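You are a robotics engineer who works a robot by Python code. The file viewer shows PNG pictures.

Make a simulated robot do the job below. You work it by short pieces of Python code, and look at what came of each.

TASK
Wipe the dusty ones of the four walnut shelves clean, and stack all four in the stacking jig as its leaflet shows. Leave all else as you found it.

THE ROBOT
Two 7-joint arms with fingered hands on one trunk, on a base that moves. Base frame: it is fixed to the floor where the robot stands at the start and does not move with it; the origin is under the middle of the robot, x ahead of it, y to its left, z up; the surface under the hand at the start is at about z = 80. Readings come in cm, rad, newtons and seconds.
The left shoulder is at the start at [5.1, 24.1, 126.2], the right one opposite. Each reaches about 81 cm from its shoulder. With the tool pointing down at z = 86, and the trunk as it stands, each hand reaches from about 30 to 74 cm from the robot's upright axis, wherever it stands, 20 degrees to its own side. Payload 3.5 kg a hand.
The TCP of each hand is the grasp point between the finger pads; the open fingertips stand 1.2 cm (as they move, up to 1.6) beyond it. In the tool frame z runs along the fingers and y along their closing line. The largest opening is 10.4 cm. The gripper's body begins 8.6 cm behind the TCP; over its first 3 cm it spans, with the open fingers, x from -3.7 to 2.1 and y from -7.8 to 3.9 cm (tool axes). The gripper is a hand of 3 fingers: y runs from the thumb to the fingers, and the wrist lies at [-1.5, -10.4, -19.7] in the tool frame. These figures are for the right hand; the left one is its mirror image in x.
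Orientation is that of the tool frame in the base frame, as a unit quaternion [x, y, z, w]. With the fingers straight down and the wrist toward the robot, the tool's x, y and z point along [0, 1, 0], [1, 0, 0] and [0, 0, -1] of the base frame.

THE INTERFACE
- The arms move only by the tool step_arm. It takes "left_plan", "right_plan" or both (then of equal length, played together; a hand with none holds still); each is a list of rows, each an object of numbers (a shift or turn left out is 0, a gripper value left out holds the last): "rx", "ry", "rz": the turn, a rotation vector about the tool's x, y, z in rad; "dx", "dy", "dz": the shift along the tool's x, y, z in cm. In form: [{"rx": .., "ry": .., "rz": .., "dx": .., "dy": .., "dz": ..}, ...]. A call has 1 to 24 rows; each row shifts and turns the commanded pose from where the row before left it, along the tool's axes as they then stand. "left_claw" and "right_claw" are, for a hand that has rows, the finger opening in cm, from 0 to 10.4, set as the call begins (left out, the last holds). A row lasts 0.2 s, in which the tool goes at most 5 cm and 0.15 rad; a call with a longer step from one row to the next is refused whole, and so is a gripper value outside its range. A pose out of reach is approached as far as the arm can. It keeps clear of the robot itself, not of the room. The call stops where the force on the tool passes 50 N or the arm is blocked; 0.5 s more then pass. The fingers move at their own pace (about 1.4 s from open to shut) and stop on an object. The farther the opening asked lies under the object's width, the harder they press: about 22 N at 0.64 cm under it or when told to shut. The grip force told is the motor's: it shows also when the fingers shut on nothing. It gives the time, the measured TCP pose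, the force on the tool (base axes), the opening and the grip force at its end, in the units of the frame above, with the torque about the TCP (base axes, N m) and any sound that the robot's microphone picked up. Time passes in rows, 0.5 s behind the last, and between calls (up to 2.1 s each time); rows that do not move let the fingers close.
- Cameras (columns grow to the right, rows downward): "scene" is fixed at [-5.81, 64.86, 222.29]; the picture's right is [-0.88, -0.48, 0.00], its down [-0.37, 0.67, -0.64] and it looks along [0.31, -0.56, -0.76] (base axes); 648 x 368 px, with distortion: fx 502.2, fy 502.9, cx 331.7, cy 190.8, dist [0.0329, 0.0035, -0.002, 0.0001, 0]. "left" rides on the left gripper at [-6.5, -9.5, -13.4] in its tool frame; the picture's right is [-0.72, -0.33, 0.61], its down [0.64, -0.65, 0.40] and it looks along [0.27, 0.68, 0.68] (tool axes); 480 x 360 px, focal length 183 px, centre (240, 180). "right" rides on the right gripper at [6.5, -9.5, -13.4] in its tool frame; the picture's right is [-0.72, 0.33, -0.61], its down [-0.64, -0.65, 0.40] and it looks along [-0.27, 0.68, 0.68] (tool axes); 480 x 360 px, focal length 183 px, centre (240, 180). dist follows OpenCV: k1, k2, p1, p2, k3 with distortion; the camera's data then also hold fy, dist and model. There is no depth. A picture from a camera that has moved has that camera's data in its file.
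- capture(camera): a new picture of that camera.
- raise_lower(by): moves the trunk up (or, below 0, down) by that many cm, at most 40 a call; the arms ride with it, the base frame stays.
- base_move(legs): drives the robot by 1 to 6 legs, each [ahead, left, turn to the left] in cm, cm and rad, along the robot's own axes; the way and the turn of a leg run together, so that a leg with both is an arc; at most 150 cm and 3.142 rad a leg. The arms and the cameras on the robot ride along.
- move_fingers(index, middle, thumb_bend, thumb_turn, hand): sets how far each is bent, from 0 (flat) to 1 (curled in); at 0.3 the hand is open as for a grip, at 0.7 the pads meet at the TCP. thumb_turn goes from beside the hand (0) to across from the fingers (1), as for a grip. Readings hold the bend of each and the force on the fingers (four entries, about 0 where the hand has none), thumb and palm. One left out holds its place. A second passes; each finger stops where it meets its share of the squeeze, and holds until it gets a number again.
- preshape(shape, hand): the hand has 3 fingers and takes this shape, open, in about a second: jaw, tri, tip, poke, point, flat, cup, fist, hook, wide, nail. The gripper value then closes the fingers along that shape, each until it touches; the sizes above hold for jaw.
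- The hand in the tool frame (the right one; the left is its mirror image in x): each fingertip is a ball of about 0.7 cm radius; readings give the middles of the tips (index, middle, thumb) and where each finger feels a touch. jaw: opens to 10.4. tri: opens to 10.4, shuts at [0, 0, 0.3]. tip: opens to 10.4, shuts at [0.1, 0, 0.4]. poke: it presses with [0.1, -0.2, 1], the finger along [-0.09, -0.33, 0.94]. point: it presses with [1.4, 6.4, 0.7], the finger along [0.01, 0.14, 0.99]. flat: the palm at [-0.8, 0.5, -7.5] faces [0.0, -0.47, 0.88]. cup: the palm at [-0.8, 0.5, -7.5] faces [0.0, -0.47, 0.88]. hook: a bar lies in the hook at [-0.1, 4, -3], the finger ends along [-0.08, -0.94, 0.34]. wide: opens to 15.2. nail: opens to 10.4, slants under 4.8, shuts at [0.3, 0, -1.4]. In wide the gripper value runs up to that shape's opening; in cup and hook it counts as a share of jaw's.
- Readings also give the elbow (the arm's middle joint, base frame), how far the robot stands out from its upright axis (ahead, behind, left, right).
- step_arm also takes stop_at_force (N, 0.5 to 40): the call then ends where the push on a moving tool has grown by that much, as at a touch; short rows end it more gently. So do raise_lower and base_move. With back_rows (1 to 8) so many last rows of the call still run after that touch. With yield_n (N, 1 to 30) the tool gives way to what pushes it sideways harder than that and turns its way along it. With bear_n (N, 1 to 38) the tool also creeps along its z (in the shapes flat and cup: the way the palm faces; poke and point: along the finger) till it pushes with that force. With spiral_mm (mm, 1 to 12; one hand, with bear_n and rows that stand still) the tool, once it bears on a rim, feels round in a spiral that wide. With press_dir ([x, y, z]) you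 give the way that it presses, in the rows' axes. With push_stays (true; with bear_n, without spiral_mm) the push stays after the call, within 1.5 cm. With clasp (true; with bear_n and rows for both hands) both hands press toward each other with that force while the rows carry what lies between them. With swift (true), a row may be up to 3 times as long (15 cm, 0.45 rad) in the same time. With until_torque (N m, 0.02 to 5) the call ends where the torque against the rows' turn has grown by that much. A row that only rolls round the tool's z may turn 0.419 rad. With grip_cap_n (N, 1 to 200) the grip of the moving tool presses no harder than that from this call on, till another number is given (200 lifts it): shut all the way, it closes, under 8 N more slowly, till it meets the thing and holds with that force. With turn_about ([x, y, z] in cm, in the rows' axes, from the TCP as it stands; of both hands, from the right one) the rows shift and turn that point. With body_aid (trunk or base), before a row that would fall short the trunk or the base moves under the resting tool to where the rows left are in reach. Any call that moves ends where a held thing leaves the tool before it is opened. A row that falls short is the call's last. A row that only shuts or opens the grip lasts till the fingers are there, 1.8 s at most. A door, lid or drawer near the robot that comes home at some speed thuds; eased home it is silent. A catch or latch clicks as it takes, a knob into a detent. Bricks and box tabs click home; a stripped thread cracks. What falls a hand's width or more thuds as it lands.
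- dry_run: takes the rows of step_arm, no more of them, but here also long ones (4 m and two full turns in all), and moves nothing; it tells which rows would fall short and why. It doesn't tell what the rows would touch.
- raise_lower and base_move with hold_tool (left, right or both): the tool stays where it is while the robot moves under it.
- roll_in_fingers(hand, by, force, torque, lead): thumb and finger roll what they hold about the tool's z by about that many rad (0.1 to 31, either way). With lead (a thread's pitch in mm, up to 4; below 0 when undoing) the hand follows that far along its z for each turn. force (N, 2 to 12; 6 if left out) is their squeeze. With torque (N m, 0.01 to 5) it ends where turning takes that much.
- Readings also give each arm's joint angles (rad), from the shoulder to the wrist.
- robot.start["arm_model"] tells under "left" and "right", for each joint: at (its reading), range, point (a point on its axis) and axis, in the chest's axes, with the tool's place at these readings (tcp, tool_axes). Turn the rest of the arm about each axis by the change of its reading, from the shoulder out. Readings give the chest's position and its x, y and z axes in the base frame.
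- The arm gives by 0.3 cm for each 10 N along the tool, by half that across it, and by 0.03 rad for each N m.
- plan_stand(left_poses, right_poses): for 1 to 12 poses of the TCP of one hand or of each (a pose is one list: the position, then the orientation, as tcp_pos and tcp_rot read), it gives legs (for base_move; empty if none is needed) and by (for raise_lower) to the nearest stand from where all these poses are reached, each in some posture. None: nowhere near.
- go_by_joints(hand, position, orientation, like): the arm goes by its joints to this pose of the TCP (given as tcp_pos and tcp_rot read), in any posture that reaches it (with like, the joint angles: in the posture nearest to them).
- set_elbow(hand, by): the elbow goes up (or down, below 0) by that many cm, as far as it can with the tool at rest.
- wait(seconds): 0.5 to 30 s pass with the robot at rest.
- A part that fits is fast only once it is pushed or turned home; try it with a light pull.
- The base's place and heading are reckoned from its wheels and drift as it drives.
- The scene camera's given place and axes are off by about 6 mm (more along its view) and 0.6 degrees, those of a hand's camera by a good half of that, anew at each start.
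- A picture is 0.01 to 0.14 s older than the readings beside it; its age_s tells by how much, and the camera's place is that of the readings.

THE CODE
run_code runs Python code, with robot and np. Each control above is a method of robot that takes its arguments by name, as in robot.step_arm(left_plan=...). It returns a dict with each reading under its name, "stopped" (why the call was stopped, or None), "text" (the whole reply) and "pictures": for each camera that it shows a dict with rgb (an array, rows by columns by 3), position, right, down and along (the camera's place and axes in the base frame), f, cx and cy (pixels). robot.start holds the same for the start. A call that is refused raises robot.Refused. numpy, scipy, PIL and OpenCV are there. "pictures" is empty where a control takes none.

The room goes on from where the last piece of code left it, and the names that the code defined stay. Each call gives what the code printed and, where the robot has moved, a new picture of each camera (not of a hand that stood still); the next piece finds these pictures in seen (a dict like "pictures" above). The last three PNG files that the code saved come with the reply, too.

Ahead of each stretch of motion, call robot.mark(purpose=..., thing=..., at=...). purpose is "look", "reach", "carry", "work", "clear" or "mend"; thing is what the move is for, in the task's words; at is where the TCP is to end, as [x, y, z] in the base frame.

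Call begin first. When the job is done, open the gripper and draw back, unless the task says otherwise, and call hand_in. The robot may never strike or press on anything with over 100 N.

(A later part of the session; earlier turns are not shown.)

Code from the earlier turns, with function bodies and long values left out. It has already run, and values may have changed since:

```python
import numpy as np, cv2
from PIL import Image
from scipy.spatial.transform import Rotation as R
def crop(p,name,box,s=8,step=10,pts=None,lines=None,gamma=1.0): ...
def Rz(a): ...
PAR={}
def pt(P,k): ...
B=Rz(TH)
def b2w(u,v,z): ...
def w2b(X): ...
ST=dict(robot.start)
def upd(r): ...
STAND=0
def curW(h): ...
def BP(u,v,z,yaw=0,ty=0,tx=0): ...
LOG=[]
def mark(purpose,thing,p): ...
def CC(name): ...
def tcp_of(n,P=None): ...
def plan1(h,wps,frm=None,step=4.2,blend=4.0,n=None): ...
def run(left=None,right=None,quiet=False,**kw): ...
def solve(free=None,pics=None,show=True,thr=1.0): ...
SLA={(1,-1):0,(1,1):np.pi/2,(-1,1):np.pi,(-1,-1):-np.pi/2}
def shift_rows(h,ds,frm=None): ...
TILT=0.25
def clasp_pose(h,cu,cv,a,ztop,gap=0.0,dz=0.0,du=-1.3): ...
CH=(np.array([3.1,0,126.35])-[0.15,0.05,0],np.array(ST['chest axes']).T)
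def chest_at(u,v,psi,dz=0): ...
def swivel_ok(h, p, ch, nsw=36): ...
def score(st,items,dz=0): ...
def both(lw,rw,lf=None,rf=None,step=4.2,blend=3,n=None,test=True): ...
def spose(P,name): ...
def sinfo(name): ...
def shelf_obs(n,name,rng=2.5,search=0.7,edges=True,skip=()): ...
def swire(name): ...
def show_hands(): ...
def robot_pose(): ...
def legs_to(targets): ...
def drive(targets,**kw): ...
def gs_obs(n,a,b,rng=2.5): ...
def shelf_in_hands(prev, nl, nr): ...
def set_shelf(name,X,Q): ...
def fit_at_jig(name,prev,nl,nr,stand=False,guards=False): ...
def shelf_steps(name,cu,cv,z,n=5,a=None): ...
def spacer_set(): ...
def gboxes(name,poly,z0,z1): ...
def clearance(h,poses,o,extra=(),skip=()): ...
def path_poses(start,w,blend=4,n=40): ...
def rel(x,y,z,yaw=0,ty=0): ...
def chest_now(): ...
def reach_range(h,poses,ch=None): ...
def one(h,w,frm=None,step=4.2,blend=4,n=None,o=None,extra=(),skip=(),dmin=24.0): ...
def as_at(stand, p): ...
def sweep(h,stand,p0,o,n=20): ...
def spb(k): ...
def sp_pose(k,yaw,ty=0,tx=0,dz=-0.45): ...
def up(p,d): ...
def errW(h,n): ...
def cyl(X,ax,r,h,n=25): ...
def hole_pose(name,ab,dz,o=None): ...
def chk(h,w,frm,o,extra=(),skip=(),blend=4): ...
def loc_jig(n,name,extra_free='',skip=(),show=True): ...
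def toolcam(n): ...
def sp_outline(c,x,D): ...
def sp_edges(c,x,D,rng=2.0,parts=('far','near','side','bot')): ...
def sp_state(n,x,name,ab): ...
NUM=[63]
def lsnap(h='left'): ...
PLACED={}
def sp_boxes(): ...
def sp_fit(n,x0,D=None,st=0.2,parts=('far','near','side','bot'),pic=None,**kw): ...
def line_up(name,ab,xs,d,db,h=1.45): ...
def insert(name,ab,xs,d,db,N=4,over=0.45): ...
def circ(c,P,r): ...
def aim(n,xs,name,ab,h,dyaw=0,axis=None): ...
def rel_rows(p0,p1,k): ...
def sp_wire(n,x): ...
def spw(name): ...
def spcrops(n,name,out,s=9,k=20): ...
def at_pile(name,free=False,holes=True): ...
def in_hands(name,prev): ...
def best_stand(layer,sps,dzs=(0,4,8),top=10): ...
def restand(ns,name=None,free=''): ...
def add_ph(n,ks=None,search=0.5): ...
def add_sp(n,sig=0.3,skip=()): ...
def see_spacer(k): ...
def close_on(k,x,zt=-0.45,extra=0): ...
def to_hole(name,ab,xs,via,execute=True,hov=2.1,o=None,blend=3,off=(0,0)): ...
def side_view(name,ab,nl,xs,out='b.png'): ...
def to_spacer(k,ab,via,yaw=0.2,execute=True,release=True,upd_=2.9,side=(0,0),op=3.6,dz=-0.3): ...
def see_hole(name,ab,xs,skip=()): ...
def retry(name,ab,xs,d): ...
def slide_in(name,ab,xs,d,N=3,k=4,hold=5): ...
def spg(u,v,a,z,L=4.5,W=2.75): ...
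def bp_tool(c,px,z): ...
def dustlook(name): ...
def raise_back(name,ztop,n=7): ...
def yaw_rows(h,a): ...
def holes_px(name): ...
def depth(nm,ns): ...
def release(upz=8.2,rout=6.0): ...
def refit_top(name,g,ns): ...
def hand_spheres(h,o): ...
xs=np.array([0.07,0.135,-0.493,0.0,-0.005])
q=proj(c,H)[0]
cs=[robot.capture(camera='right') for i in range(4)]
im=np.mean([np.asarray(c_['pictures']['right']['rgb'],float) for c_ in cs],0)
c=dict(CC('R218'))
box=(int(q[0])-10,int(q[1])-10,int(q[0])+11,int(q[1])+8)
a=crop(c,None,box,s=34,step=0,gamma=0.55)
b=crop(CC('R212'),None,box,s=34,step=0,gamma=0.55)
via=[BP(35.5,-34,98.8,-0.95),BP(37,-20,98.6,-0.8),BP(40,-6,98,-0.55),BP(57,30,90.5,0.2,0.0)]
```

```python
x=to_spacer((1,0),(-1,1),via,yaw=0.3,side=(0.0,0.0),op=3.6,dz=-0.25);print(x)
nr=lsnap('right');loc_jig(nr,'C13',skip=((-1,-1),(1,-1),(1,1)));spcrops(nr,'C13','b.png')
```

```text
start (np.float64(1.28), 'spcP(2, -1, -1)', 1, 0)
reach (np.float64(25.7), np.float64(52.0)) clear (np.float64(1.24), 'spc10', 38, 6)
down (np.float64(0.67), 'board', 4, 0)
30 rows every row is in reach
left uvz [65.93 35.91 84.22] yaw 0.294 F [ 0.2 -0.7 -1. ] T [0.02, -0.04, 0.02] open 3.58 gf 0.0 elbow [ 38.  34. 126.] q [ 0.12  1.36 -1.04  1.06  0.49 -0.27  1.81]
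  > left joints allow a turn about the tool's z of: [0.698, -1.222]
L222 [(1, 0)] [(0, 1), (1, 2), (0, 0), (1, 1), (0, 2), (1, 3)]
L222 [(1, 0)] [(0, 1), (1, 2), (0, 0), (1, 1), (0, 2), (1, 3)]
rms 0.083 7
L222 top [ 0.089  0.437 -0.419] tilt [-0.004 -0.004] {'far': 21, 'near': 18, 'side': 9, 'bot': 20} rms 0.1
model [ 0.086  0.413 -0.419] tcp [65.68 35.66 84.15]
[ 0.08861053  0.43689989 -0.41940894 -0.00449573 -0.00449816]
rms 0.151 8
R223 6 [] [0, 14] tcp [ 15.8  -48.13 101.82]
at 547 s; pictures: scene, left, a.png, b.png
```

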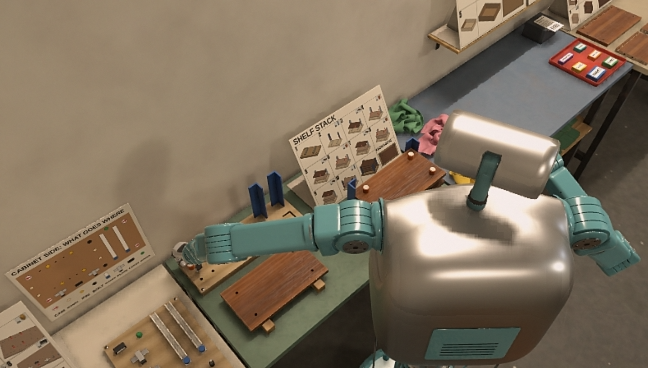

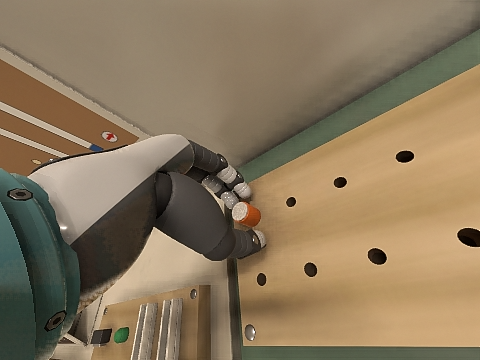

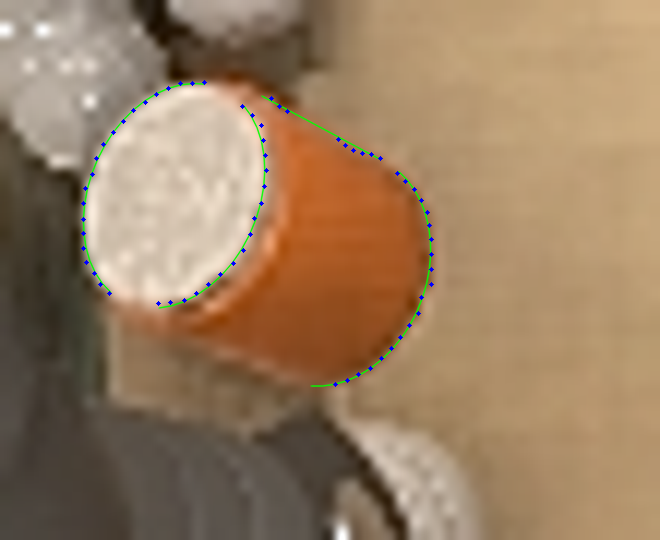

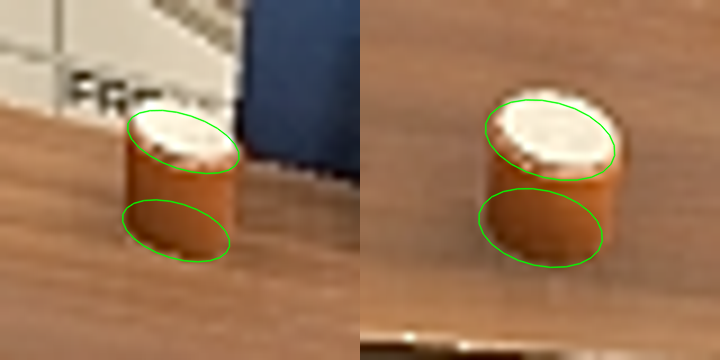

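```python
xs=close_on((1,0),x);print(xs)
VIA=[BP(62.5,32,89.7,0.25),BP(54,22,92.5,0.0),BP(38,-8,98.7,-0.6)]
to_hole('C13',(-1,1),xs,VIA,execute=False,hov=2.2)
print(w2b(pt(PAR,('sf','C13','h',-1,1))))
```

```text
shift [0.1  0.3  0.03]
left uvz [66.2  36.02 84.17] yaw 0.294 F [-0.4 -0.4  0.3] T [0.01, 0.0, -0.02] open 1.35 gf 5.3 elbow [ 38.  34. 126.] q [ 0.13  1.36 -1.06  1.04  0.52 -0.26  1.78]
  > left joints allow a turn about the tool's z of: [0.698, -1.222]
L224 [] [(0, 1), (1, 2), (0, 0), (1, 1), (0, 2), (1, 3)]
model [ 0.027  0.121 -0.443] expected z -0.45 [[-0.92, 1.39, 0.39], [0.92, 1.3, 0.36], [0.01, -1.57, 0.27]] [1.0, 2.5, 0.0, 0.0, 4.1, 0.0]
L224 top [ 0.007  0.151 -0.446] tilt [ 0.003 -0.009] {'far': 20, 'near': 12, 'side': 11, 'bot': 13} rms 0.1
[ 0.00693918  0.1507432  -0.44557397  0.00252961 -0.00938254]
reach (np.float64(25.0), np.float64(51.9)) clear (np.float64(4.91), 'guard110', 33, 27)
shelf (np.float64(0.92), 'shelf', 39, 30) end (np.float64(4.33), 'spcP(2, 1, 1)', 1, 27)
20 rows every row is in reach
[ 34.7503717  -20.09743861  93.75031924]
at 548 s; pictures: scene, left, a.png
```

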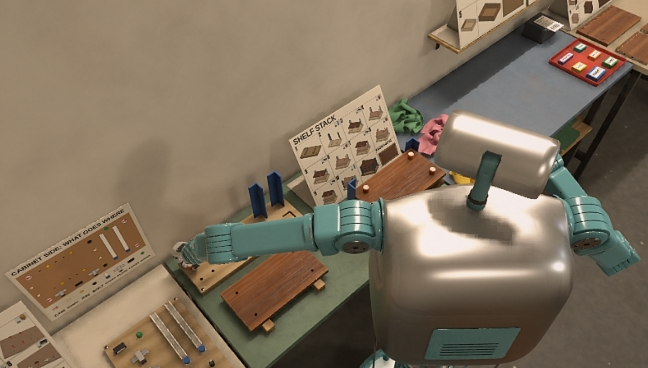

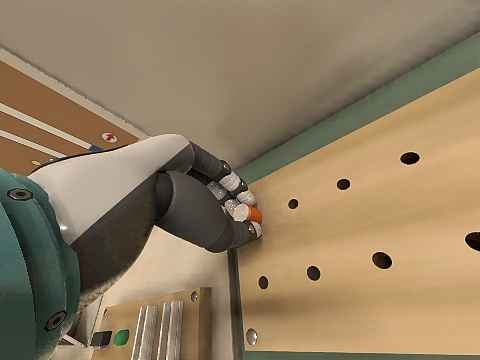

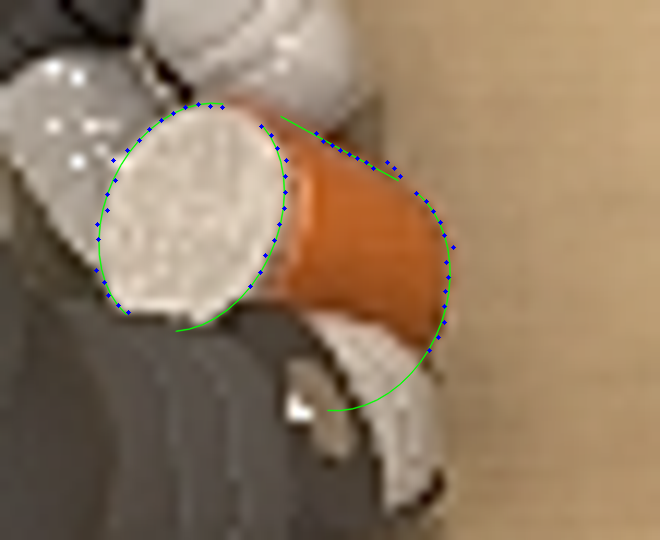

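```python
xs0=xs.copy()
xs,d,db,ax=to_hole('C13',(-1,1),xs,VIA,hov=2.2)
```

```text
reach (np.float64(25.0), np.float64(51.9)) clear (np.float64(4.91), 'guard110', 33, 27)
shelf (np.float64(0.92), 'shelf', 39, 30) end (np.float64(4.33), 'spcP(2, 1, 1)', 1, 27)
20 rows every row is in reach
left uvz [ 34.82 -20.    97.84] yaw -0.696 F [0.1 0.9 0.1] T [0.02, -0.01, -0.01] open 1.11 gf 8.2 elbow [ 38.  13. 112.] q [ 0.6   0.54 -1.1   2.15  0.15 -1.64  1.2 ]
  > left joints allow a turn about the tool's z of: [4.363, -0.524]
L225 12 [(-1, 1, 0.41, 0.01)] [0, 12] tcp [ 34.75 -19.98  97.82]
rms 0.181 23
  tcp [ 34.72 -20.02  97.81]
L225 top [ 0.     0.24  -0.446] tilt [ 0.014 -0.025] {'far': 15, 'near': 10, 'side': 13, 'bot': 12} rms 0.09
[[-0.75, 1.31, 0.4], [0.87, 1.2, 0.42], [0.11, -1.42, 0.33]] [3.3, 5.3, 0.0, 0.0, 7.5, 0.0]
  seen hole offset [-0.052 -0.05   0.   ]
  hole-tip (uvz) [-0.1   -0.    -1.406] hole-bottom [-0.115  0.021 -2.306] axis [-0.017  0.024 -1.   ]
at 553 s; pictures: scene, left, a.png
```

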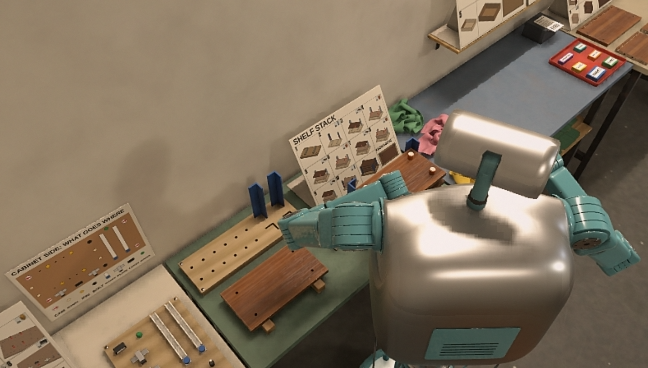

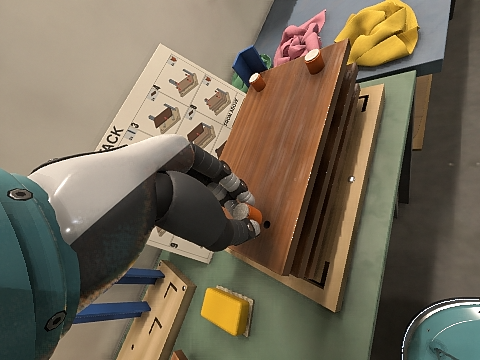

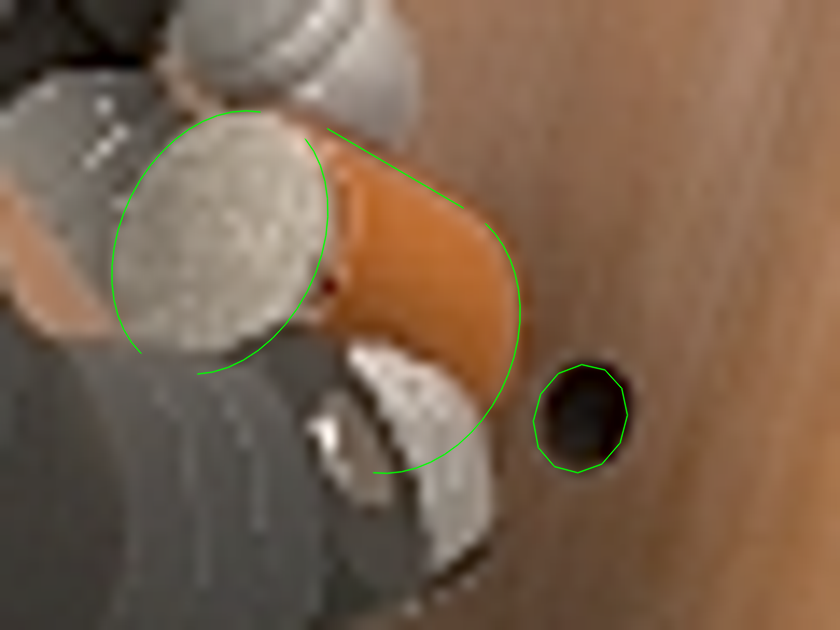

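```python
xs,d,db,ax=line_up('C13',(-1,1),xs,0.7*d,db,h=1.45)
try:
    side_view('C13',(-1,1),'L%d'%NUM[0],xs)
except Exception as e: print(e)
```

```text
left uvz [ 34.81 -20.1   96.97] yaw -0.696 F [0.  0.2 0.4] T [-0.05, 0.04, -0.02] open 1.11 gf 8.2 elbow [ 37.  14. 111.] q [ 0.58  0.54 -1.1   2.13  0.13 -1.61  1.2 ]
  > left joints allow a turn about the tool's z of: [4.363, -0.524]
L226 12 [] [0, 12] tcp [ 34.68 -20.13  96.99]
rms 0.162 24
  tcp [ 34.63 -20.16  97.  ]
L226 top [ 0.001  0.242 -0.446] tilt [ 0.013 -0.029] {'far': 15, 'near': 10, 'side': 14, 'bot': 13} rms 0.1
[[-0.75, 1.31, 0.4], [0.87, 1.2, 0.42], [0.11, -1.42, 0.33]] [3.2, 5.4, 0.0, 0.0, 7.5, 0.1]
  hole-tip (uvz) [-0.007  0.143 -0.6  ] hole-bottom [-0.025  0.164 -1.499] axis [-0.02   0.023 -1.   ]
rms 0.151 8
R227 6 [] [0, 14] tcp [ 15.8  -48.13 101.82]
at 554 s; pictures: scene, left, a.png, b.png
```

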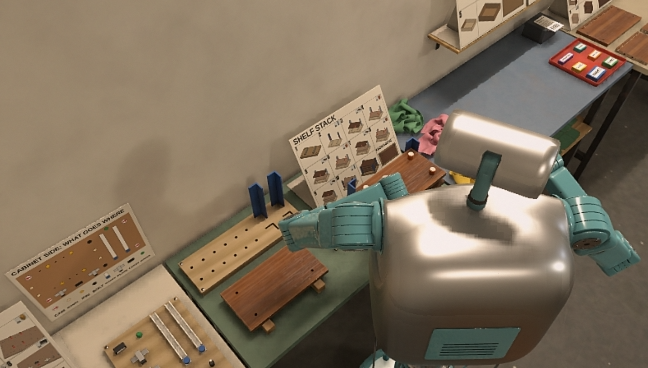

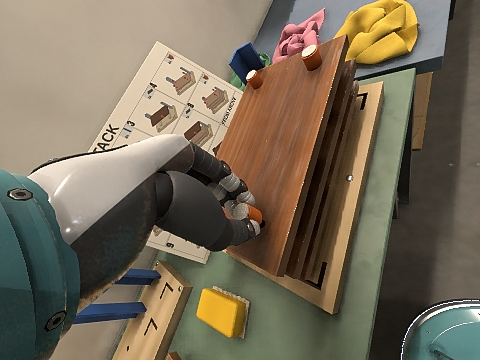

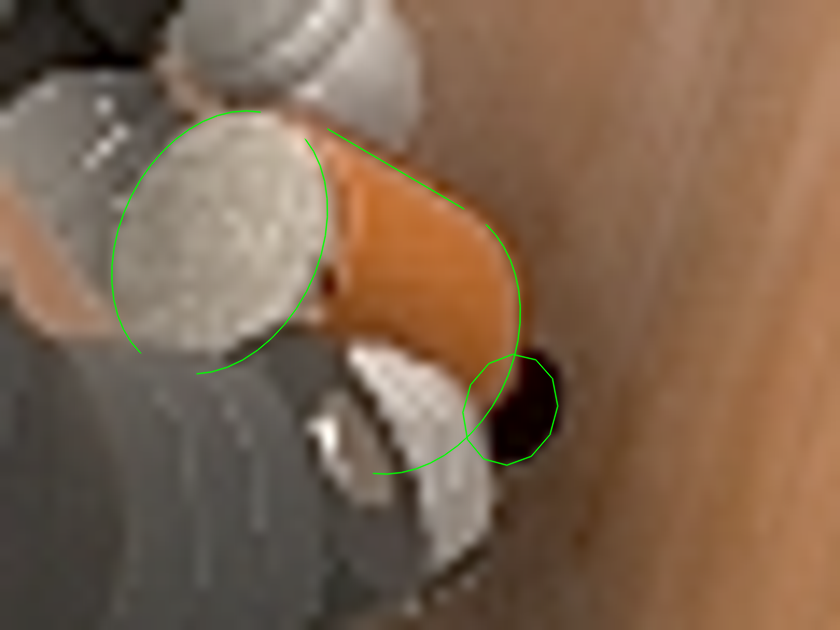

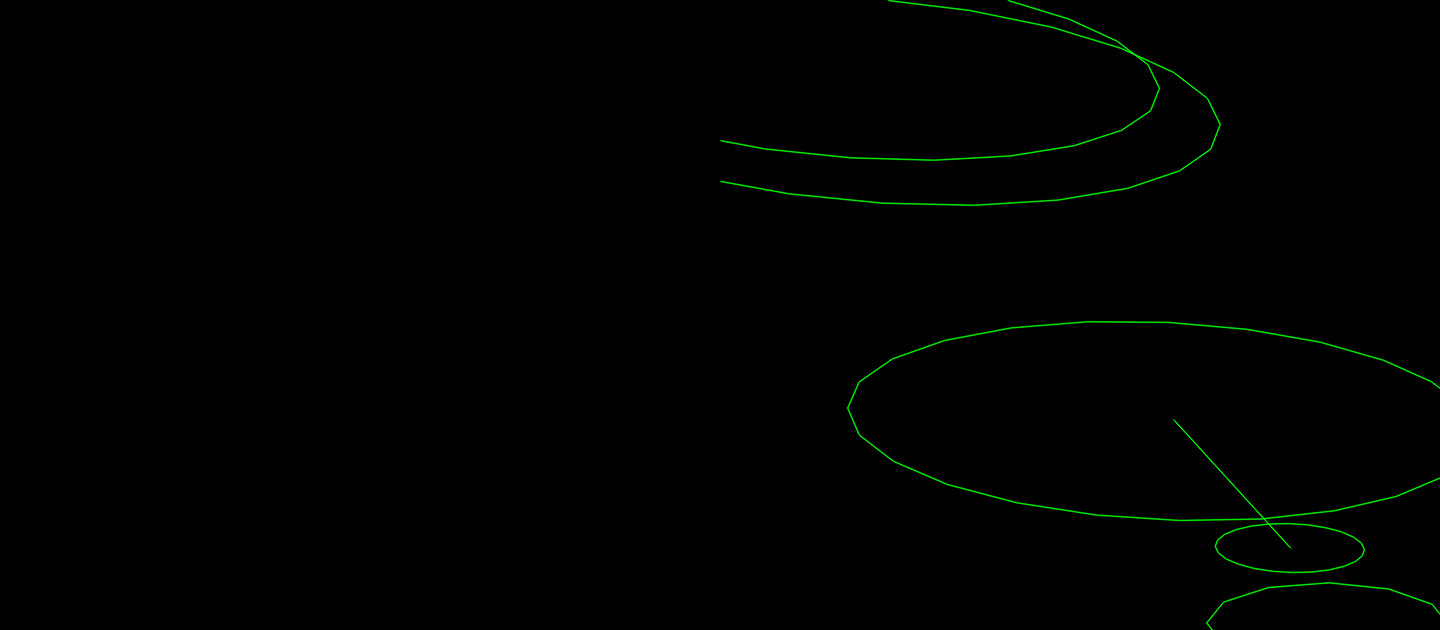

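```python
xs,d,db,ax=insert('C13',(-1,1),xs,np.array([-0.01,0.1]),db,over=0.55)
```

```text
STOPPED: stopped in row 9 (left hand): the force on the tool changed by as much as was asked; the commanded pose now lies on the row's line, as far along as the tool got
left uvz [ 34.76 -19.97  95.55] yaw -0.696 F [-0.1 -0.7  1.8] T [-0.01, -0.03, -0.02] open 1.13 gf 7.7 elbow [ 37.  14. 111.] q [ 0.58  0.55 -1.13  2.11  0.11 -1.57  1.22]
  > left joints allow a turn about the tool's z of: [4.363, -0.873]
  > stopped in row 9 (left hand): the force on the tool changed by as much as was asked; the commanded pose now lies on the row's line, as far along as the tool got
L228 11 [] [0, 15] tcp [ 34.65 -20.09  95.51]
rms 0.08 23
  tcp [ 34.62 -20.16  95.51]
L228 top [ 0.043  0.203 -0.446] tilt [ 0.011 -0.026] {'far': 18, 'near': 9, 'side': 14, 'bot': 4} rms 0.11
[[-0.79, 1.23, 0.44], [0.87, 1.2, 0.42], [0.08, -1.55, 0.33]] [3.5, 5.3, 0.0, 0.1, 7.6, 0.0]
  hole-tip (uvz) [0.002 0.094 0.897] hole-bottom [-0.014  0.112 -0.002] axis [-0.019  0.02  -1.   ]
at 556 s; pictures: scene, left, a.png
```

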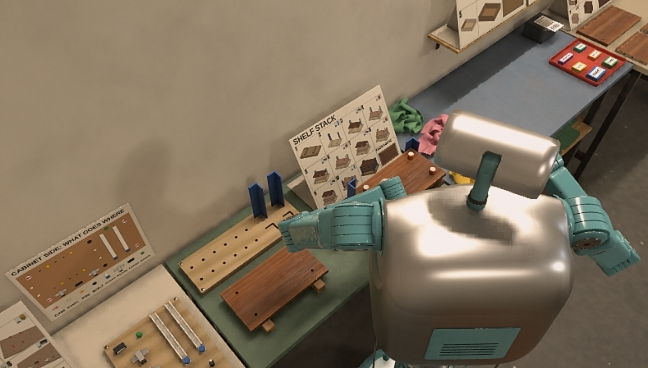

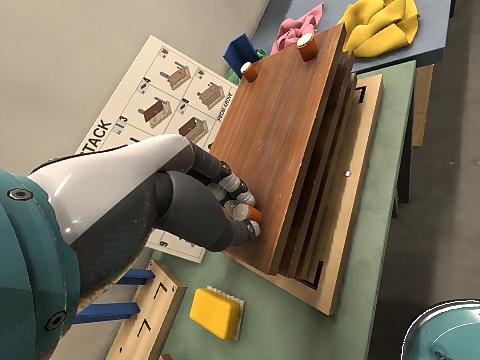

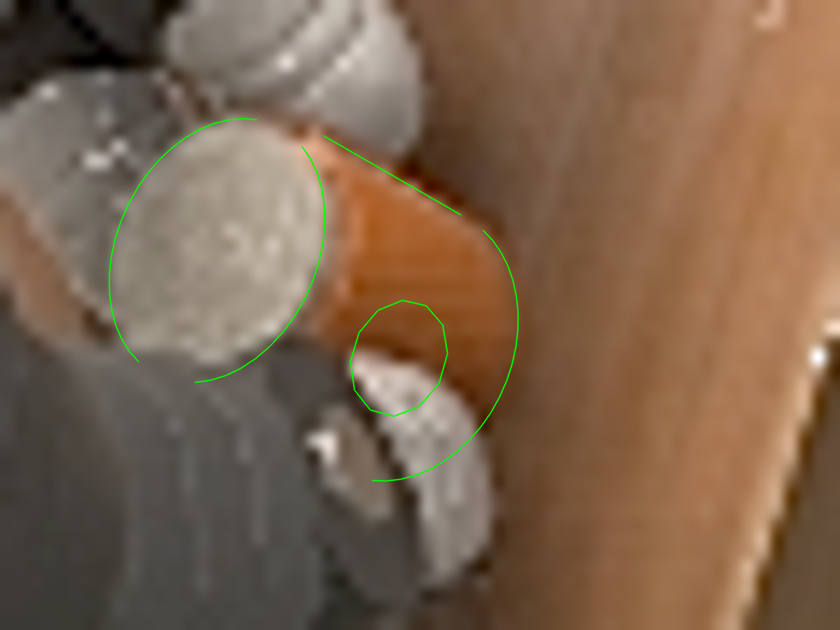

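```python
PLACED[(2,-1,1)]=w2b(pt(PAR,('sf','C13','h',-1,1)));sp_boxes()
```

```text
at 556 s; pictures: none, as the robot has not moved
```

```python
print(len(LOG),TILT,[k for k in LOG[-1].keys()][:60])
def yawof(q):
    Rm=R.from_quat(q).as_matrix();return round(float(np.arctan2(*(B.T@Rm)[:2,1][::-1])),2)
for i,r_ in enumerate(LOG):
    t=r_.get('clock')
    if t is None or t<415 or t>497: continue
    print(i,round(t,1),np.round(r_['robot x, y, heading'],2),'L',w2b(np.array(r_['left_tcp_pos'])).round(1),yawof(r_['left_tcp_rot']),r_['left_opening'],'R',w2b(np.array(r_['right_tcp_pos'])).round(1),yawof(r_['right_tcp_rot']),r_['right_opening'],r_.get('trunk travel'),(r_['stopped'] or '')[:30])
```

```text
179 0.25 ['stopped', 'text', 'clock', 'left_tcp_pos', 'left_tcp_rot', 'left_ft_force', 'left_wrist_torque', 'left_opening', 'left_finger_force', 'left_shape', 'left_bend', 'left_finger forces', 'left_fingertips', 'left_touch', 'left_joint angles', 'left_elbow', 'right_tcp_pos', 'right_tcp_rot', 'right_ft_force', 'right_wrist_torque', 'right_opening', 'right_finger_force', 'right_shape', 'right_bend', 'right_finger forces', 'right_fingertips', 'right_joint angles', 'right_elbow', "left joints allow a turn about the tool's z of", 'trunk travel left (down, up)', 'robot x, y, heading', 'stands out', 'chest position', 'chest axes', 'stopped in row 9 (left hand)', 'pictures']
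121 417.8 [-2.74 -1.65 -1.02] L [46.4 32.2 88.4] -0.0 6.64 R [ 21.  -42.4 101.8] -0.7 6.97 None 
122 421.3 [-2.74 -1.65 -1.02] L [45.5  7.7 88.3] -0.0 5.95 R [ 21.  -42.4 101.9] -0.71 6.97 None 
123 422.3 [-2.74 -1.65 -1.02] L [41.7  7.1 88.4] -0.01 5.88 R [ 21.  -42.4 101.9] -0.7 6.97 None 
124 425.8 [-2.74 -1.65 -1.02] L [42.2 32.5 88.3] -0.01 5.88 R [ 21.  -42.4 101.8] -0.7 6.97 None 
125 429.2 [-2.74 -1.65 -1.02] L [41.5  7.7 88.2] -0.01 5.85 R [ 21.  -42.4 101.9] -0.71 6.97 None 
126 430.1 [-2.74 -1.65 -1.02] L [38.5  7.3 88.2] -0.01 5.85 R [ 21.  -42.4 101.9] -0.71 6.97 None 
127 433.6 [-2.74 -1.65 -1.02] L [39.  32.5 88.2] -0.01 5.91 R [ 21.  -42.4 101.9] -0.71 6.97 None 
128 437.1 [-2.74 -1.65 -1.02] L [38.3  7.5 88.2] -0.01 5.93 R [ 21.  -42.4 101.9] -0.71 6.97 None 
129 439.0 [-2.74 -1.65 -1.02] L [45.5 -5.2 83. ] 0.2 5.93 R [ 21.  -42.4 101.9] -0.71 6.97 None 
130 440.5 [-2.74 -1.65 -1.02] L [45.4 -5.1 82.4] 0.2 5.93 R [ 21.  -42.4 101.9] -0.71 6.97 None stopped in row 4 (left hand): 
131 447.6 [-2.74 -1.65 -1.02] L [46.1 -5.7 95. ] -0.11 9.55 R [ 21.  -42.4 101.9] -0.71 6.97 None 
132 451.4 [ 2.18 22.83 -0.34] L [34.2 49.3 95. ] 0.57 9.82 R [ 37.7   4.8 101.9] -0.03 6.97 None 
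133 454.1 [ 2.18 22.88 -0.34] L [41.  38.3 85.4] -0.03 7.19 R [40.   5.7 85.8] -0.03 6.97 None 
134 454.6 [ 2.18 22.88 -0.34] L [40.9 38.1 85.5] -0.03 7.19 R [40.   5.8 85.6] -0.03 6.97 None 
135 456.1 [ 2.18 22.88 -0.34] L [41.  37.3 85.7] -0.02 7.11 R [40.   6.8 85.6] -0.03 6.76 None 
136 457.4 [ 2.18 22.88 -0.34] L [41.  37.2 86.5] -0.01 6.99 R [40.1  6.8 86.5] -0.04 6.95 None 
137 459.1 [ 2.18 22.88 -0.34] L [40.9 37.3 87. ] -0.01 7.1 R [40.   6.6 87. ] -0.03 7.71 None 
138 460.7 [ 2.18 22.88 -0.34] L [40.8 35.4 85.8] -0.0 7.37 R [40.2  5.  85.8] -0.02 7.51 None 
139 461.5 [ 2.18 22.88 -0.34] L [40.6 35.6 85.6] -0.01 7.14 R [40.4  4.7 85.4] -0.01 7.5 None 
140 462.6 [ 2.18 22.88 -0.34] L [40.7 36.  85.4] -0.01 7.11 R [40.3  4.3 85.4] -0.01 7.57 None stopped in row 2 (right hand):
141 464.3 [ 2.18 22.88 -0.34] L [40.8 35.8 85.5] -0.0 7.18 R [40.5  5.  85.3] -0.02 7.16 None 
142 465.8 [ 2.18 22.88 -0.34] L [40.9 36.1 87.1] -0.01 7.58 R [40.4  4.8 87. ] -0.01 7.28 None 
143 467.7 [ 2.18 22.88 -0.34] L [33.8 36.2 94.8] -0.01 7.49 R [33.4  4.9 94.6] -0.0 6.93 None 
144 468.6 [ 2.18 22.88 -0.34] L [33.7 36.1 94.9] -0.01 7.49 R [33.4  4.9 94.7] -0.0 7.76 None 
145 469.5 [ 2.18 22.88 -0.34] L [33.7 36.  95. ] -0.02 6.98 R [33.4  4.9 94.7] 0.01 7.21 None 
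146 473.2 [-15.4  -26.57  -0.35] L [ 33.2 -16.5  94.8] -0.02 7.51 R [ 32.7 -47.7  94.7] -0.0 7.38 None 
147 474.5 [-15.41 -26.57  -0.35] L [ 35.3 -15.5  94.3] -0.01 7.64 R [ 35.  -46.5  94.2] 0.01 7.38 None 
148 476.0 [-15.41 -26.57  -0.35] L [ 38.6 -15.4  93.7] -0.01 7.33 R [ 38.4 -46.5  93.9] 0.0 7.16 None 
149 476.8 [-15.41 -26.57  -0.35] L [ 38.6 -15.4  93.6] -0.01 7.43 R [ 38.4 -46.5  93.5] 0.0 7.49 None 
150 479.0 [-15.41 -26.57  -0.35] L [ 37.2 -13.8 101.8] -0.03 7.38 R [ 37.2 -54.3 101.8] 0.02 7.53 None 
151 482.5 [-1.37 -0.99 -1.06] L [ 42.2 -16.9 101.8] -0.73 9.63 R [ 16.  -47.7 101.8] -0.68 7.53 None 
152 489.5 [-1.34 -0.95 -1.06] L [60.8 31.8 84.3] 0.29 3.71 R [ 16.  -47.7 101.8] -0.68 7.53 None 
153 491.0 [-1.34 -0.95 -1.06] L [61.2 31.9 84.3] 0.29 1.12 R [ 16.  -47.7 101.8] -0.68 7.53 None 
154 496.1 [-1.34 -0.95 -1.06] L [ 43.9 -41.5  98.2] -1.25 1.09 R [ 16.  -47.7 101.8] -0.68 7.53 None 
155 497.0 [-1.34 -0.95 -1.06] L [ 44.4 -41.5  97.2] -1.25 1.09 R [ 16.  -47.7 101.8] -0.68 7.53 None
at 556 s; pictures: none, as the robot has not moved
```

```python
print(CH, robot_pose())
g0,g1=[w2b(pt(PAR,('g',1,c_,0,0,1))) for c_ in(0,1)];print(g0,g1)
sFR,sFL=w2b(pt(PAR,('sl',-1,-1,0))),w2b(pt(PAR,('sl',-1,1,0)));print(sFR,sFL,SLA)
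def gitems():
    it=[]
    for nm,g in(('g0',g0),('g1',g1)):
        for z in(97.75,101): it.append(('left',nm,BP(g[0]-0.2,g[1]+1.95,z,0)))
    for z in(98.7,100.5):
        it+=[('left','FR',BP(sFR[0]+2,sFR[1]+0.27,z,-np.pi/2)),('left','FL',BP(sFL[0]+0.27,sFL[1]-2,z,-np.pi))]
    it+=[('left','v1',BP(27,-20,101,-np.pi/2)),('left','v2',BP(27,-40,101,-np.pi/2)),('left','v3',BP(31,-8,101,-1.1)),('left','v4',BP(30,-11,101,-2.6))]
    return it
it=gitems();res=[]
for dz in(0,4,8,12):
  for u in(-4,-2,0,2):
    for v in np.arange(-34,6,3):
        for ps in np.radians(np.arange(-50,11,10)):
            s_=score((u,v,ps),it,dz)
            if s_[0]>1.0:
                ch=chest_at(u,v,ps,dz);res.append((min((round(float(swivel_ok(h,p,ch,24)[0]),2),nm) for h,nm,p in it),round(float(s_[0]),1),s_[1],u,int(v),round(np.degrees(ps)),dz))
res.sort(key=lambda x:-min(x[0][0],x[1]/10))
for x_ in res[:15]: print(x_)
print([x_ for x_ in res if x_[5]==0 and x_[6]==8][:10])
print(ST['trunk travel left (down, up)'],ST['stands out'])
```

```text
(array([  2.95,  -0.05, 126.35]), array([[ 0.9963,  0.    ,  0.0861],
       [ 0.    ,  1.    ,  0.    ],
       [-0.0861,  0.    ,  0.9963]])) (array([-1.37984631, -1.75520628]), np.float64(-0.7265706868072901))
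[68.51614757  5.96438685 98.39680778] [68.48653896 -1.52324235 98.39680778]
[ 30.70345615 -46.74131725  82.51865985] [ 30.84689797 -15.2485896   82.51865985] {(1, -1): 0, (1, 1): 1.5707963267948966, (-1, 1): 3.141592653589793, (-1, -1): -1.5707963267948966}
((0.16, 'g0'), 1.7, 'g0', 2, -28, 0, 12)
((0.14, 'v3'), 2.1, 'g0', -2, -25, -10, 12)
((0.14, 'v3'), 2.3, 'g0', 2, -25, 0, 12)
((0.13, 'g0'), 1.4, 'g0', -2, -28, -10, 12)
((0.13, 'v3'), 2.7, 'g0', -2, -22, -10, 12)
((0.12, 'v3'), 1.6, 'g0', -4, -25, -10, 8)
((0.12, 'FR'), 3.1, 'g0', -2, -19, -10, 12)
((0.11, 'v3'), 2.2, 'g0', -4, -22, -10, 8)
((0.11, 'v3'), 2.6, 'g0', -4, -19, -10, 8)
((0.11, 'g0'), 1.2, 'g0', 0, -28, 0, 8)
((0.11, 'v3'), 1.8, 'g0', 0, -25, 0, 8)
((0.11, 'v1'), 2.5, 'g0', -4, -28, -20, 12)
((0.11, 'v3'), 2.9, 'v3', -4, -25, -20, 12)
((0.11, 'FR'), 1.2, 'g0', -4, -19, -10, 12)
((0.11, 'v1'), 3.0, 'v3', 0, -28, -10, 12)
[((0.11, 'g0'), 1.2, 'g0', 0, -28, 0, 8), ((0.11, 'v3'), 1.8, 'g0', 0, -25, 0, 8), ((0.08, 'v1'), 2.1, 'v1', 2, -31, 0, 8), ((0.07, 'v1'), 1.2, 'g0', 2, -34, 0, 8), ((0.07, 'v3'), 1.9, 'v3', 2, -28, 0, 8), ((0.05, 'v3'), 1.4, 'v3', 2, -25, 0, 8), ((0.04, 'FR'), 2.3, 'g0', 0, -22, 0, 8), ((0.04, 'v3'), 1.2, 'v3', 2, -22, 0, 8), ((-0.06, 'FR'), 1.4, 'v3', 2, -19, 0, 8), ((-0.07, 'FR'), 2.6, 'g0', 0, -19, 0, 8)]
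[-43.7, 31.7] [49.2, 24.0, 44.5, 50.7]
at 556 s; pictures: none, as the robot has not moved
```

```python
SP=(-6,20,0)
TL=as_at(SP,BP(35.5,34,101.3,0,-TILT));print(w2b(TL[0]))
p0=curW('left');p1=(p0[0]+B@[0,0,2.9],p0[1])
print(reach_range('left',path_poses(p1,[TL],2)),clearance('left',path_poses(p1,[TL],2),3.6),clearance('left',[TL],10.4))
print(sweep('left',SP,TL,10.4),sweep('right',SP,curW('right'),7.5))
def after(stand,p):
    q,ps=robot_pose();Q=Rz(stand[2]-ps);return b2w(stand[0],stand[1],0)+Q@(p[0]-b2w(q[0],q[1],0)),Q@p[1]
print(w2b(after(SP,curW('right'))[0]),sinfo('D0'))
ch=chest_at(*SP,8)
for h in('left','right'):
    print(h,[np.round(swivel_ok(h,clasp_pose(h,cu,20,0,z),ch)[:2],2) for cu,z in((43.2,84.2),(34.5,99),(39.5,97.6))])
rows=shift_rows('left',[(0,0,0),(0,0,0.08),(0,0,0.5),(0,0,1.0),(0,0,1.32)])+plan1('left',[TL],p1,4.0,2)
print(len(rows),robot.dry_run(left_plan=rows)['text'][:200]);print(legs_to([SP]))
```

```text
[ 38.93995986 -18.85968611 101.3       ]
(np.float64(31.1), np.float64(32.3)) (np.float64(1.61), 'spcP(2, -1, 1)', 0, 0) (np.float64(4.07), 'spcP(2, 1, 1)', 0, 6)
((np.float64(1.54), 'guard110', 2, 6), np.float64(-1.0)) ((np.float64(4.85), 'guard110', 15, 6), np.float64(-1.0))
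[ 37.59310257  -3.21108374 101.82      ] [np.float64(43.23), np.float64(20.02), np.float64(-0.0034), np.float64(84.2)]
left [array([ 0.96, 45.4 ]), array([ 0.22, 29.23]), array([ 0.42, 34.16])]
right [array([ 0.96, 45.41]), array([ 0.22, 29.24]), array([ 0.42, 34.17])]
7 every row is in reach
left fingertips at the last pose, as now bent (base frame): [[31.1, -31.7, 101.1], [32.5, -30.9, 100.7], [30.5, -28.9, 101.0]]
[[-12.318440044076642, 19.111187543696047, 0.7265706868072901]]
at 556 s; pictures: scene
```

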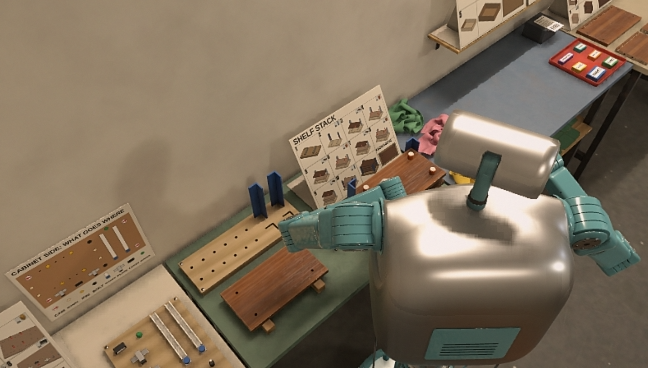

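```python
mark('clear','spacer',TL)
r=run(left=rows,left_claw=3.6)
n=lsnap();loc_jig(n,'C13',skip=((1,1),(1,-1),(-1,1),(-1,-1)));spcrops(n,'C13','a.png')
```

```text
left uvz [ 38.81 -18.87 101.15] yaw -0.725 F [-0.4 -0.9  0.3] T [-0.05, 0.0, -0.03] open 3.32 gf 0.0 elbow [ 39.  20. 115.] q [ 0.55  0.78 -0.88  2.21  0.43 -1.32  1.18]
  > left joints allow a turn about the tool's z of: [4.014, -1.745]
rms 0.126 15
L229 13 [] [0, 9] tcp [ 38.7  -18.88 101.08]
at 559 s; pictures: scene, left, a.png
```

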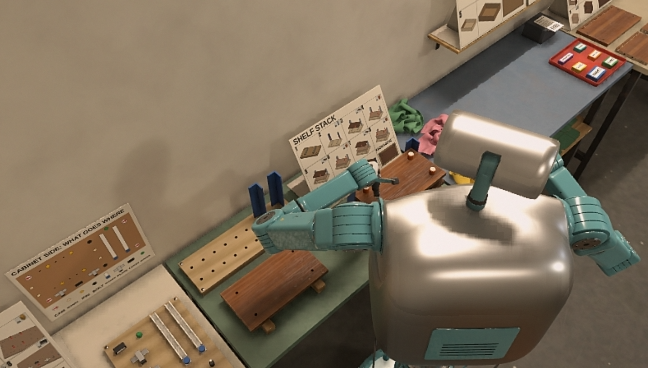

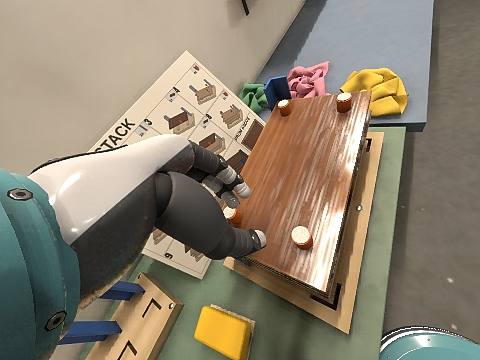

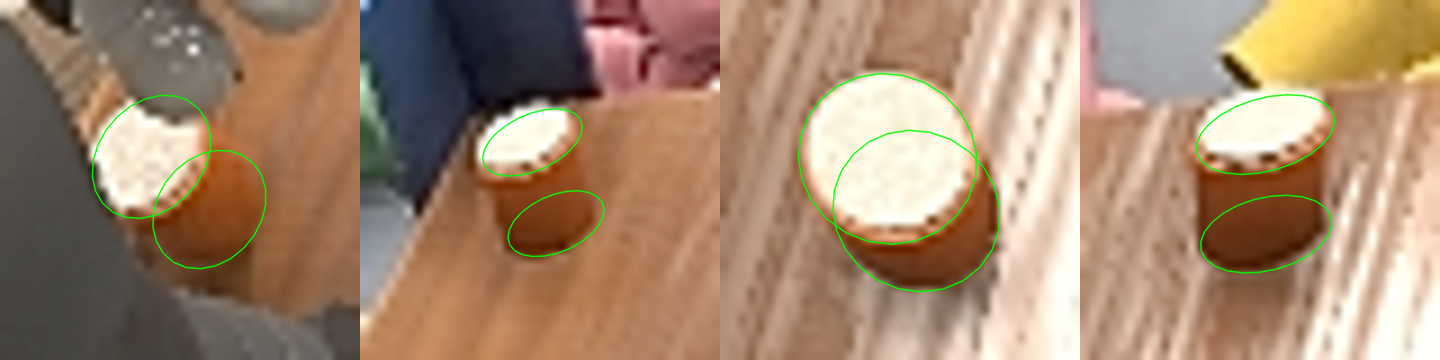

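```python
mark('reach','shelf',clasp_pose('left',43.23,20.02,0,84.2))
r=upd(robot.preshape(shape='tip',hand='left'));LOG.append(r)
r=drive([SP])
ns=[lsnap('left'),lsnap('right')];print(ns)
```

```text
[[-12.32, 19.11, 0.73]] -> (array([-6.45846335, 19.5345882 ]), np.float64(0.009429313192709787))
left uvz [ 34.66  34.21 101.04] yaw 0.016 F [-0.  -0.9 -0.2] T [-0.04, -0.02, 0.01] open 9.85 gf 0.1 elbow [  9.  63. 115.] q [ 0.55  0.77 -0.88  2.21  0.43 -1.32  1.18]
right uvz [ 37.3   -2.69 101.83] yaw 0.06 F [ 0.3 -0.3 -0.2] T [0.03, 0.0, 0.03] open 7.53 gf 0.1 elbow [  4. -23. 112.] q [ 0.2   0.71 -0.28  2.14  0.62 -1.26  0.63]
['L230', 'R231']
at 562 s; pictures: scene, right, left
```

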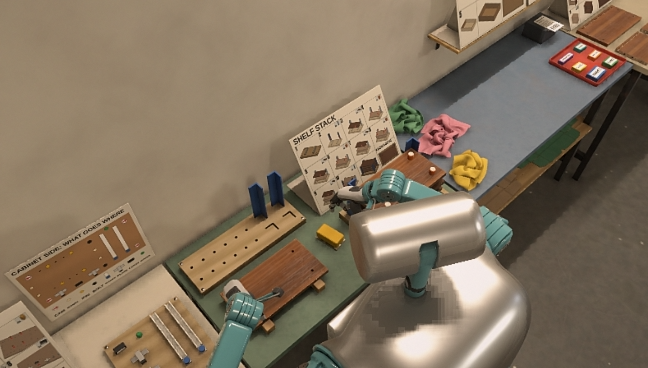

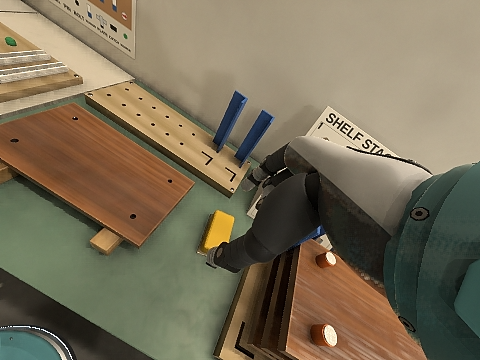

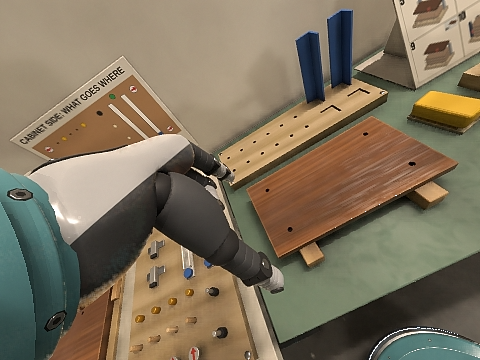

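```python
fre='|'.join(n_+'_' for n_ in ns)+f'|st{STAND}_[xya]$'
for s_ in(1.5,0.6,0.3):
    k=[shelf_obs(n_,'D0',2.5,s_,edges=False) for n_ in ns]
    if s_<1: 
        for n_ in ns: add_sp(n_)
    solve(fre,ns,show=s_<0.5)
print(k,robot_pose(),[w2b(tcp_of(n_)[0]).round(2) for n_ in ns])
solve(fre+'|D0_',ns);print(sinfo('D0'))
ims=[crop(CC(n_),None,(0,0,480,360),s=1.5,step=0,lines=swire('D0')) for n_ in ns];Image.fromarray(np.hstack(ims)).save('a.png')
```

```text
L230 [] [(0, 1), (1, 2), (0, 4), (1, 5), (0, 0), (1, 1), (0, 3), (0, 2), (0, 5), (1, 0), (1, 3)]
R231 [] [(0, 1), (0, 4), (0, 0), (0, 3), (0, 2), (0, 5), (1, 3)]
L230 [] [(0, 1), (1, 2), (0, 4), (1, 5), (0, 0), (1, 1), (0, 3), (0, 2), (0, 5), (1, 0), (1, 3)]
R231 [] [(0, 1), (0, 4), (0, 0), (0, 3), (0, 2), (0, 5), (1, 3)]
rms 0.081 26
[[(-1, -1, np.float64(0.4), np.float64(0.03)), (-1, 1, np.float64(0.41), np.float64(0.02)), (1, -1, np.float64(0.39), np.float64(0.03)), (1, 1, np.float64(0.37), np.float64(0.02))], [(-1, -1, np.float64(0.42), np.float64(0.01)), (-1, 1, np.float64(0.4), np.float64(0.03)), (1, -1, np.float64(0.38), np.float64(0.03)), (1, 1, np.float64(0.41), np.float64(0.07))]] (array([-6.42495886, 18.90928149]), np.float64(0.013601534411527116)) [array([ 34.6 ,  33.73, 101.09]), array([ 37.47,  -3.17, 101.83])]
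rms 0.069 26
[np.float64(43.2), np.float64(19.99), np.float64(-0.004), np.float64(84.2)]
at 562 s; pictures: a.png
```

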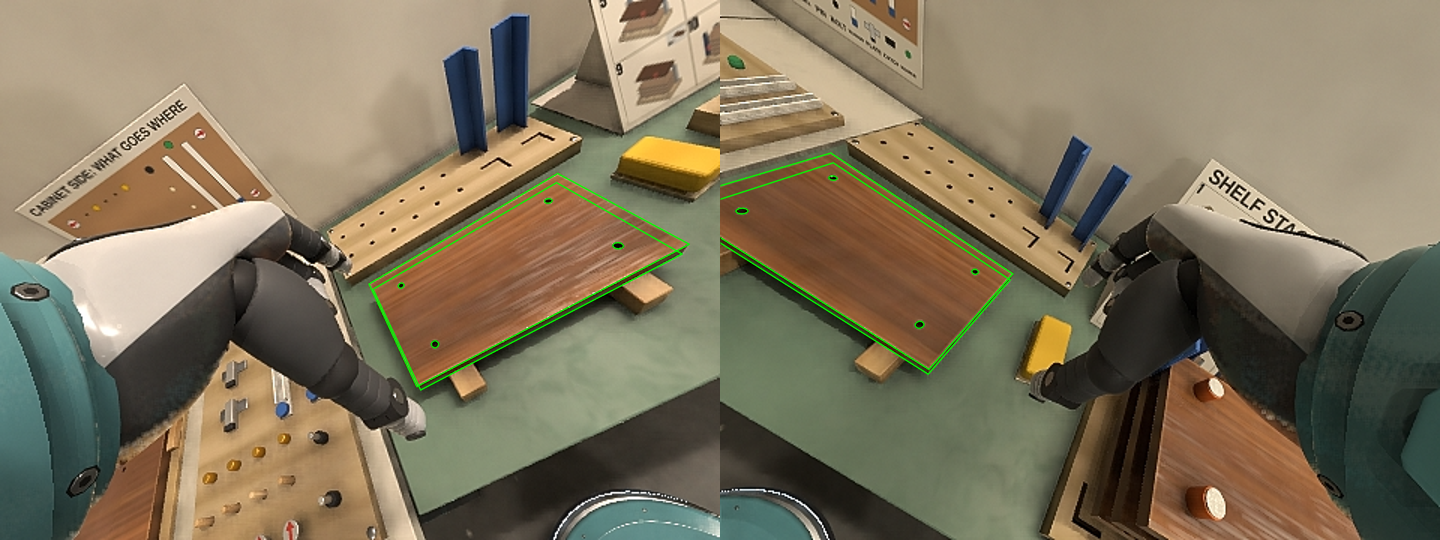

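```python
s=sinfo('D0')
TLc,TRc=[clasp_pose(h,s[0],s[1],s[2],s[3],gap=0.8,dz=-0.15) for h in('left','right')]
print(w2b(TLc[0]),w2b(TRc[0]))
def outw(p,s_,o,z): return (p[0]+B@[0,s_*o,z],p[1])
lw=[outw(TLc,1,0.8,6),outw(TLc,1,0.2,2),TLc];rw=[outw(TRc,-1,1.0,6),outw(TRc,-1,0.2,2),TRc]
for h,w in(('left',lw),('right',rw)):
    ps=path_poses(curW(h),w,2);print(h,reach_range(h,ps),clearance(h,ps,7.5),clearance(h,ps,7.5,skip=('pile',)))
a,b=both(lw,rw,step=3.6,blend=2);print(len(a))
```

```text
[41.96641022 36.59506719 83.72      ] [41.83361058  3.39533279 83.72      ]
left (np.float64(31.3), np.float64(47.3)) (np.float64(-0.05), 'pile', 39, 0) (np.float64(8.43), 'board', 39, 7)
right (np.float64(33.0), np.float64(46.6)) (np.float64(0.09), 'pile', 39, 0) (np.float64(2.7), 'sponge', 39, 7)
7
at 562 s; pictures: scene
```

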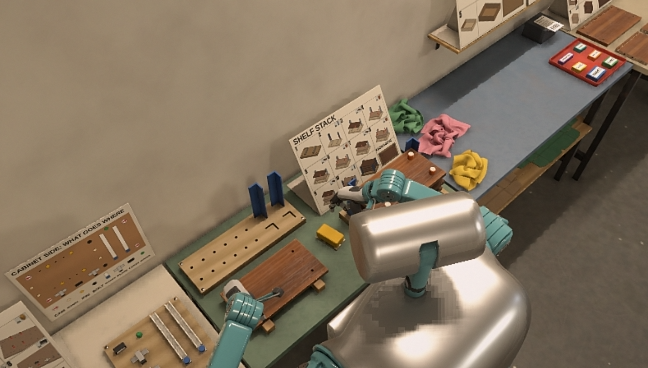

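```python
print(hand_spheres('left',7.5)[:8].round(2));show_hands()
for i in(133,134,135,141,142,143,146): print(i,LOG[i]['left_fingertips'],LOG[i]['left_finger forces'],LOG[i]['right_fingertips'],LOG[i]['right_finger forces'])
X,Q=spose(PAR,'D0')
for T_,h in((TLc,'left'),(TRc,'right')): print([(Q.T@(T_[0]+T_[1]@np.array(t)-X)).round(2).tolist() for t in LOG[133][h+'_fingertips']])
```

```text
[[-0.6   4.45  0.4   0.75]
 [-0.74  4.91 -1.3   0.95]
 [-0.85  4.78 -2.5   0.95]
 [-0.93  4.55 -3.7   1.05]
 [-1.04  3.82 -5.7   1.05]
 [-1.15  2.9  -7.8   1.25]
 [ 1.    4.45  0.4   0.75]
 [ 1.14  4.91 -1.3   0.95]]
   left [[0.04, 5.82, 0.24], [0.91, -0.43, -4.71], [0.02, -5.9, 0.2]] [0.0, 0.1, 0.0, 0.0, 0.0, 0.1] [[-0.5, 0.88, 0.43], [0.7, 0.84, 0.45], [0.08, -1.0, 0.29]]
   right [[-0.01, 4.23, 0.37], [-0.92, -0.38, -4.76], [-0.03, -4.46, 0.27]] [0.1, 0.0, 0.0, 0.0, 0.0, 0.1] [[0.48, 4.41, 0.64], None, [0.51, -4.52, 0.37]]
133 [[-0.08, 4.24, 0.38], [0.88, -0.42, -4.69], [0.05, -4.27, 0.41]] [0.0, 0.1, 0.0, 0.0, 0.0, 0.0] [[0.02, 4.15, 0.39], [-0.92, -0.36, -4.69], [0.08, -4.31, 0.28]] [0.1, 0.0, 0.1, 0.0, 0.0, 0.1]
134 [[-0.08, 4.24, 0.38], [0.88, -0.42, -4.69], [0.05, -4.27, 0.41]] [0.1, 0.0, 0.0, 0.0, 0.1, 0.1] [[0.02, 4.15, 0.39], [-0.92, -0.36, -4.69], [0.08, -4.31, 0.28]] [0.1, 0.0, 0.1, 0.0, 0.0, 0.1]
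135 [[0.11, 4.2, 0.37], [0.88, -0.42, -4.69], [0.3, -4.27, 0.3]] [7.9, 0.1, 0.0, 0.1, 5.1, 0.1] [[-0.19, 4.09, 0.48], [-0.97, -0.34, -4.91], [-0.41, -4.22, 0.22]] [7.9, 0.0, 0.0, 0.0, 5.7, 0.0]
141 [[0.09, 4.39, 0.48], [0.93, -0.34, -4.72], [0.29, -4.55, 0.28]] [10.5, 0.1, 0.1, 0.0, 6.7, 0.0] [[-0.05, 4.49, 0.27], [-0.92, -0.38, -4.76], [-0.34, -4.46, 0.37]] [10.2, 0.0, 0.1, 0.0, 8.3, 0.1]
142 [[-0.11, 4.25, 0.43], [0.93, -0.34, -4.72], [-0.06, -4.5, 0.32]] [7.8, 0.0, 0.0, 0.1, 8.2, 0.0] [[0.11, 4.37, 0.44], [-0.92, -0.38, -4.76], [-0.03, -4.47, 0.23]] [6.7, 0.0, 0.1, 0.0, 9.4, 0.0]
143 [[0.06, 4.41, 0.4], [0.93, -0.34, -4.72], [-0.06, -4.5, 0.32]] [6.1, 0.0, 0.1, 0.0, 8.7, 0.0] [[-0.03, 4.33, 0.27], [-0.92, -0.38, -4.76], [-0.03, -4.47, 0.23]] [4.0, 0.1, 0.1, 0.1, 10.7, 0.0]
146 [[-0.02, 4.43, 0.38], [0.93, -0.34, -4.72], [-0.04, -4.52, 0.37]] [11.9, 0.0, 0.0, 0.0, 6.0, 0.0] [[-0.03, 4.48, 0.41], [-0.92, -0.38, -4.76], [0.02, -4.46, 0.36]] [9.7, 0.1, 0.0, 0.1, 8.2, 0.0]
[[2.94, 16.43, -0.83], [-1.72, 18.62, 3.84], [-5.57, 16.55, -0.9]]
[[2.85, -16.48, -0.85], [-1.66, -18.65, 3.84], [-5.61, -16.45, -0.73]]
at 562 s; pictures: none, as the robot has not moved
```

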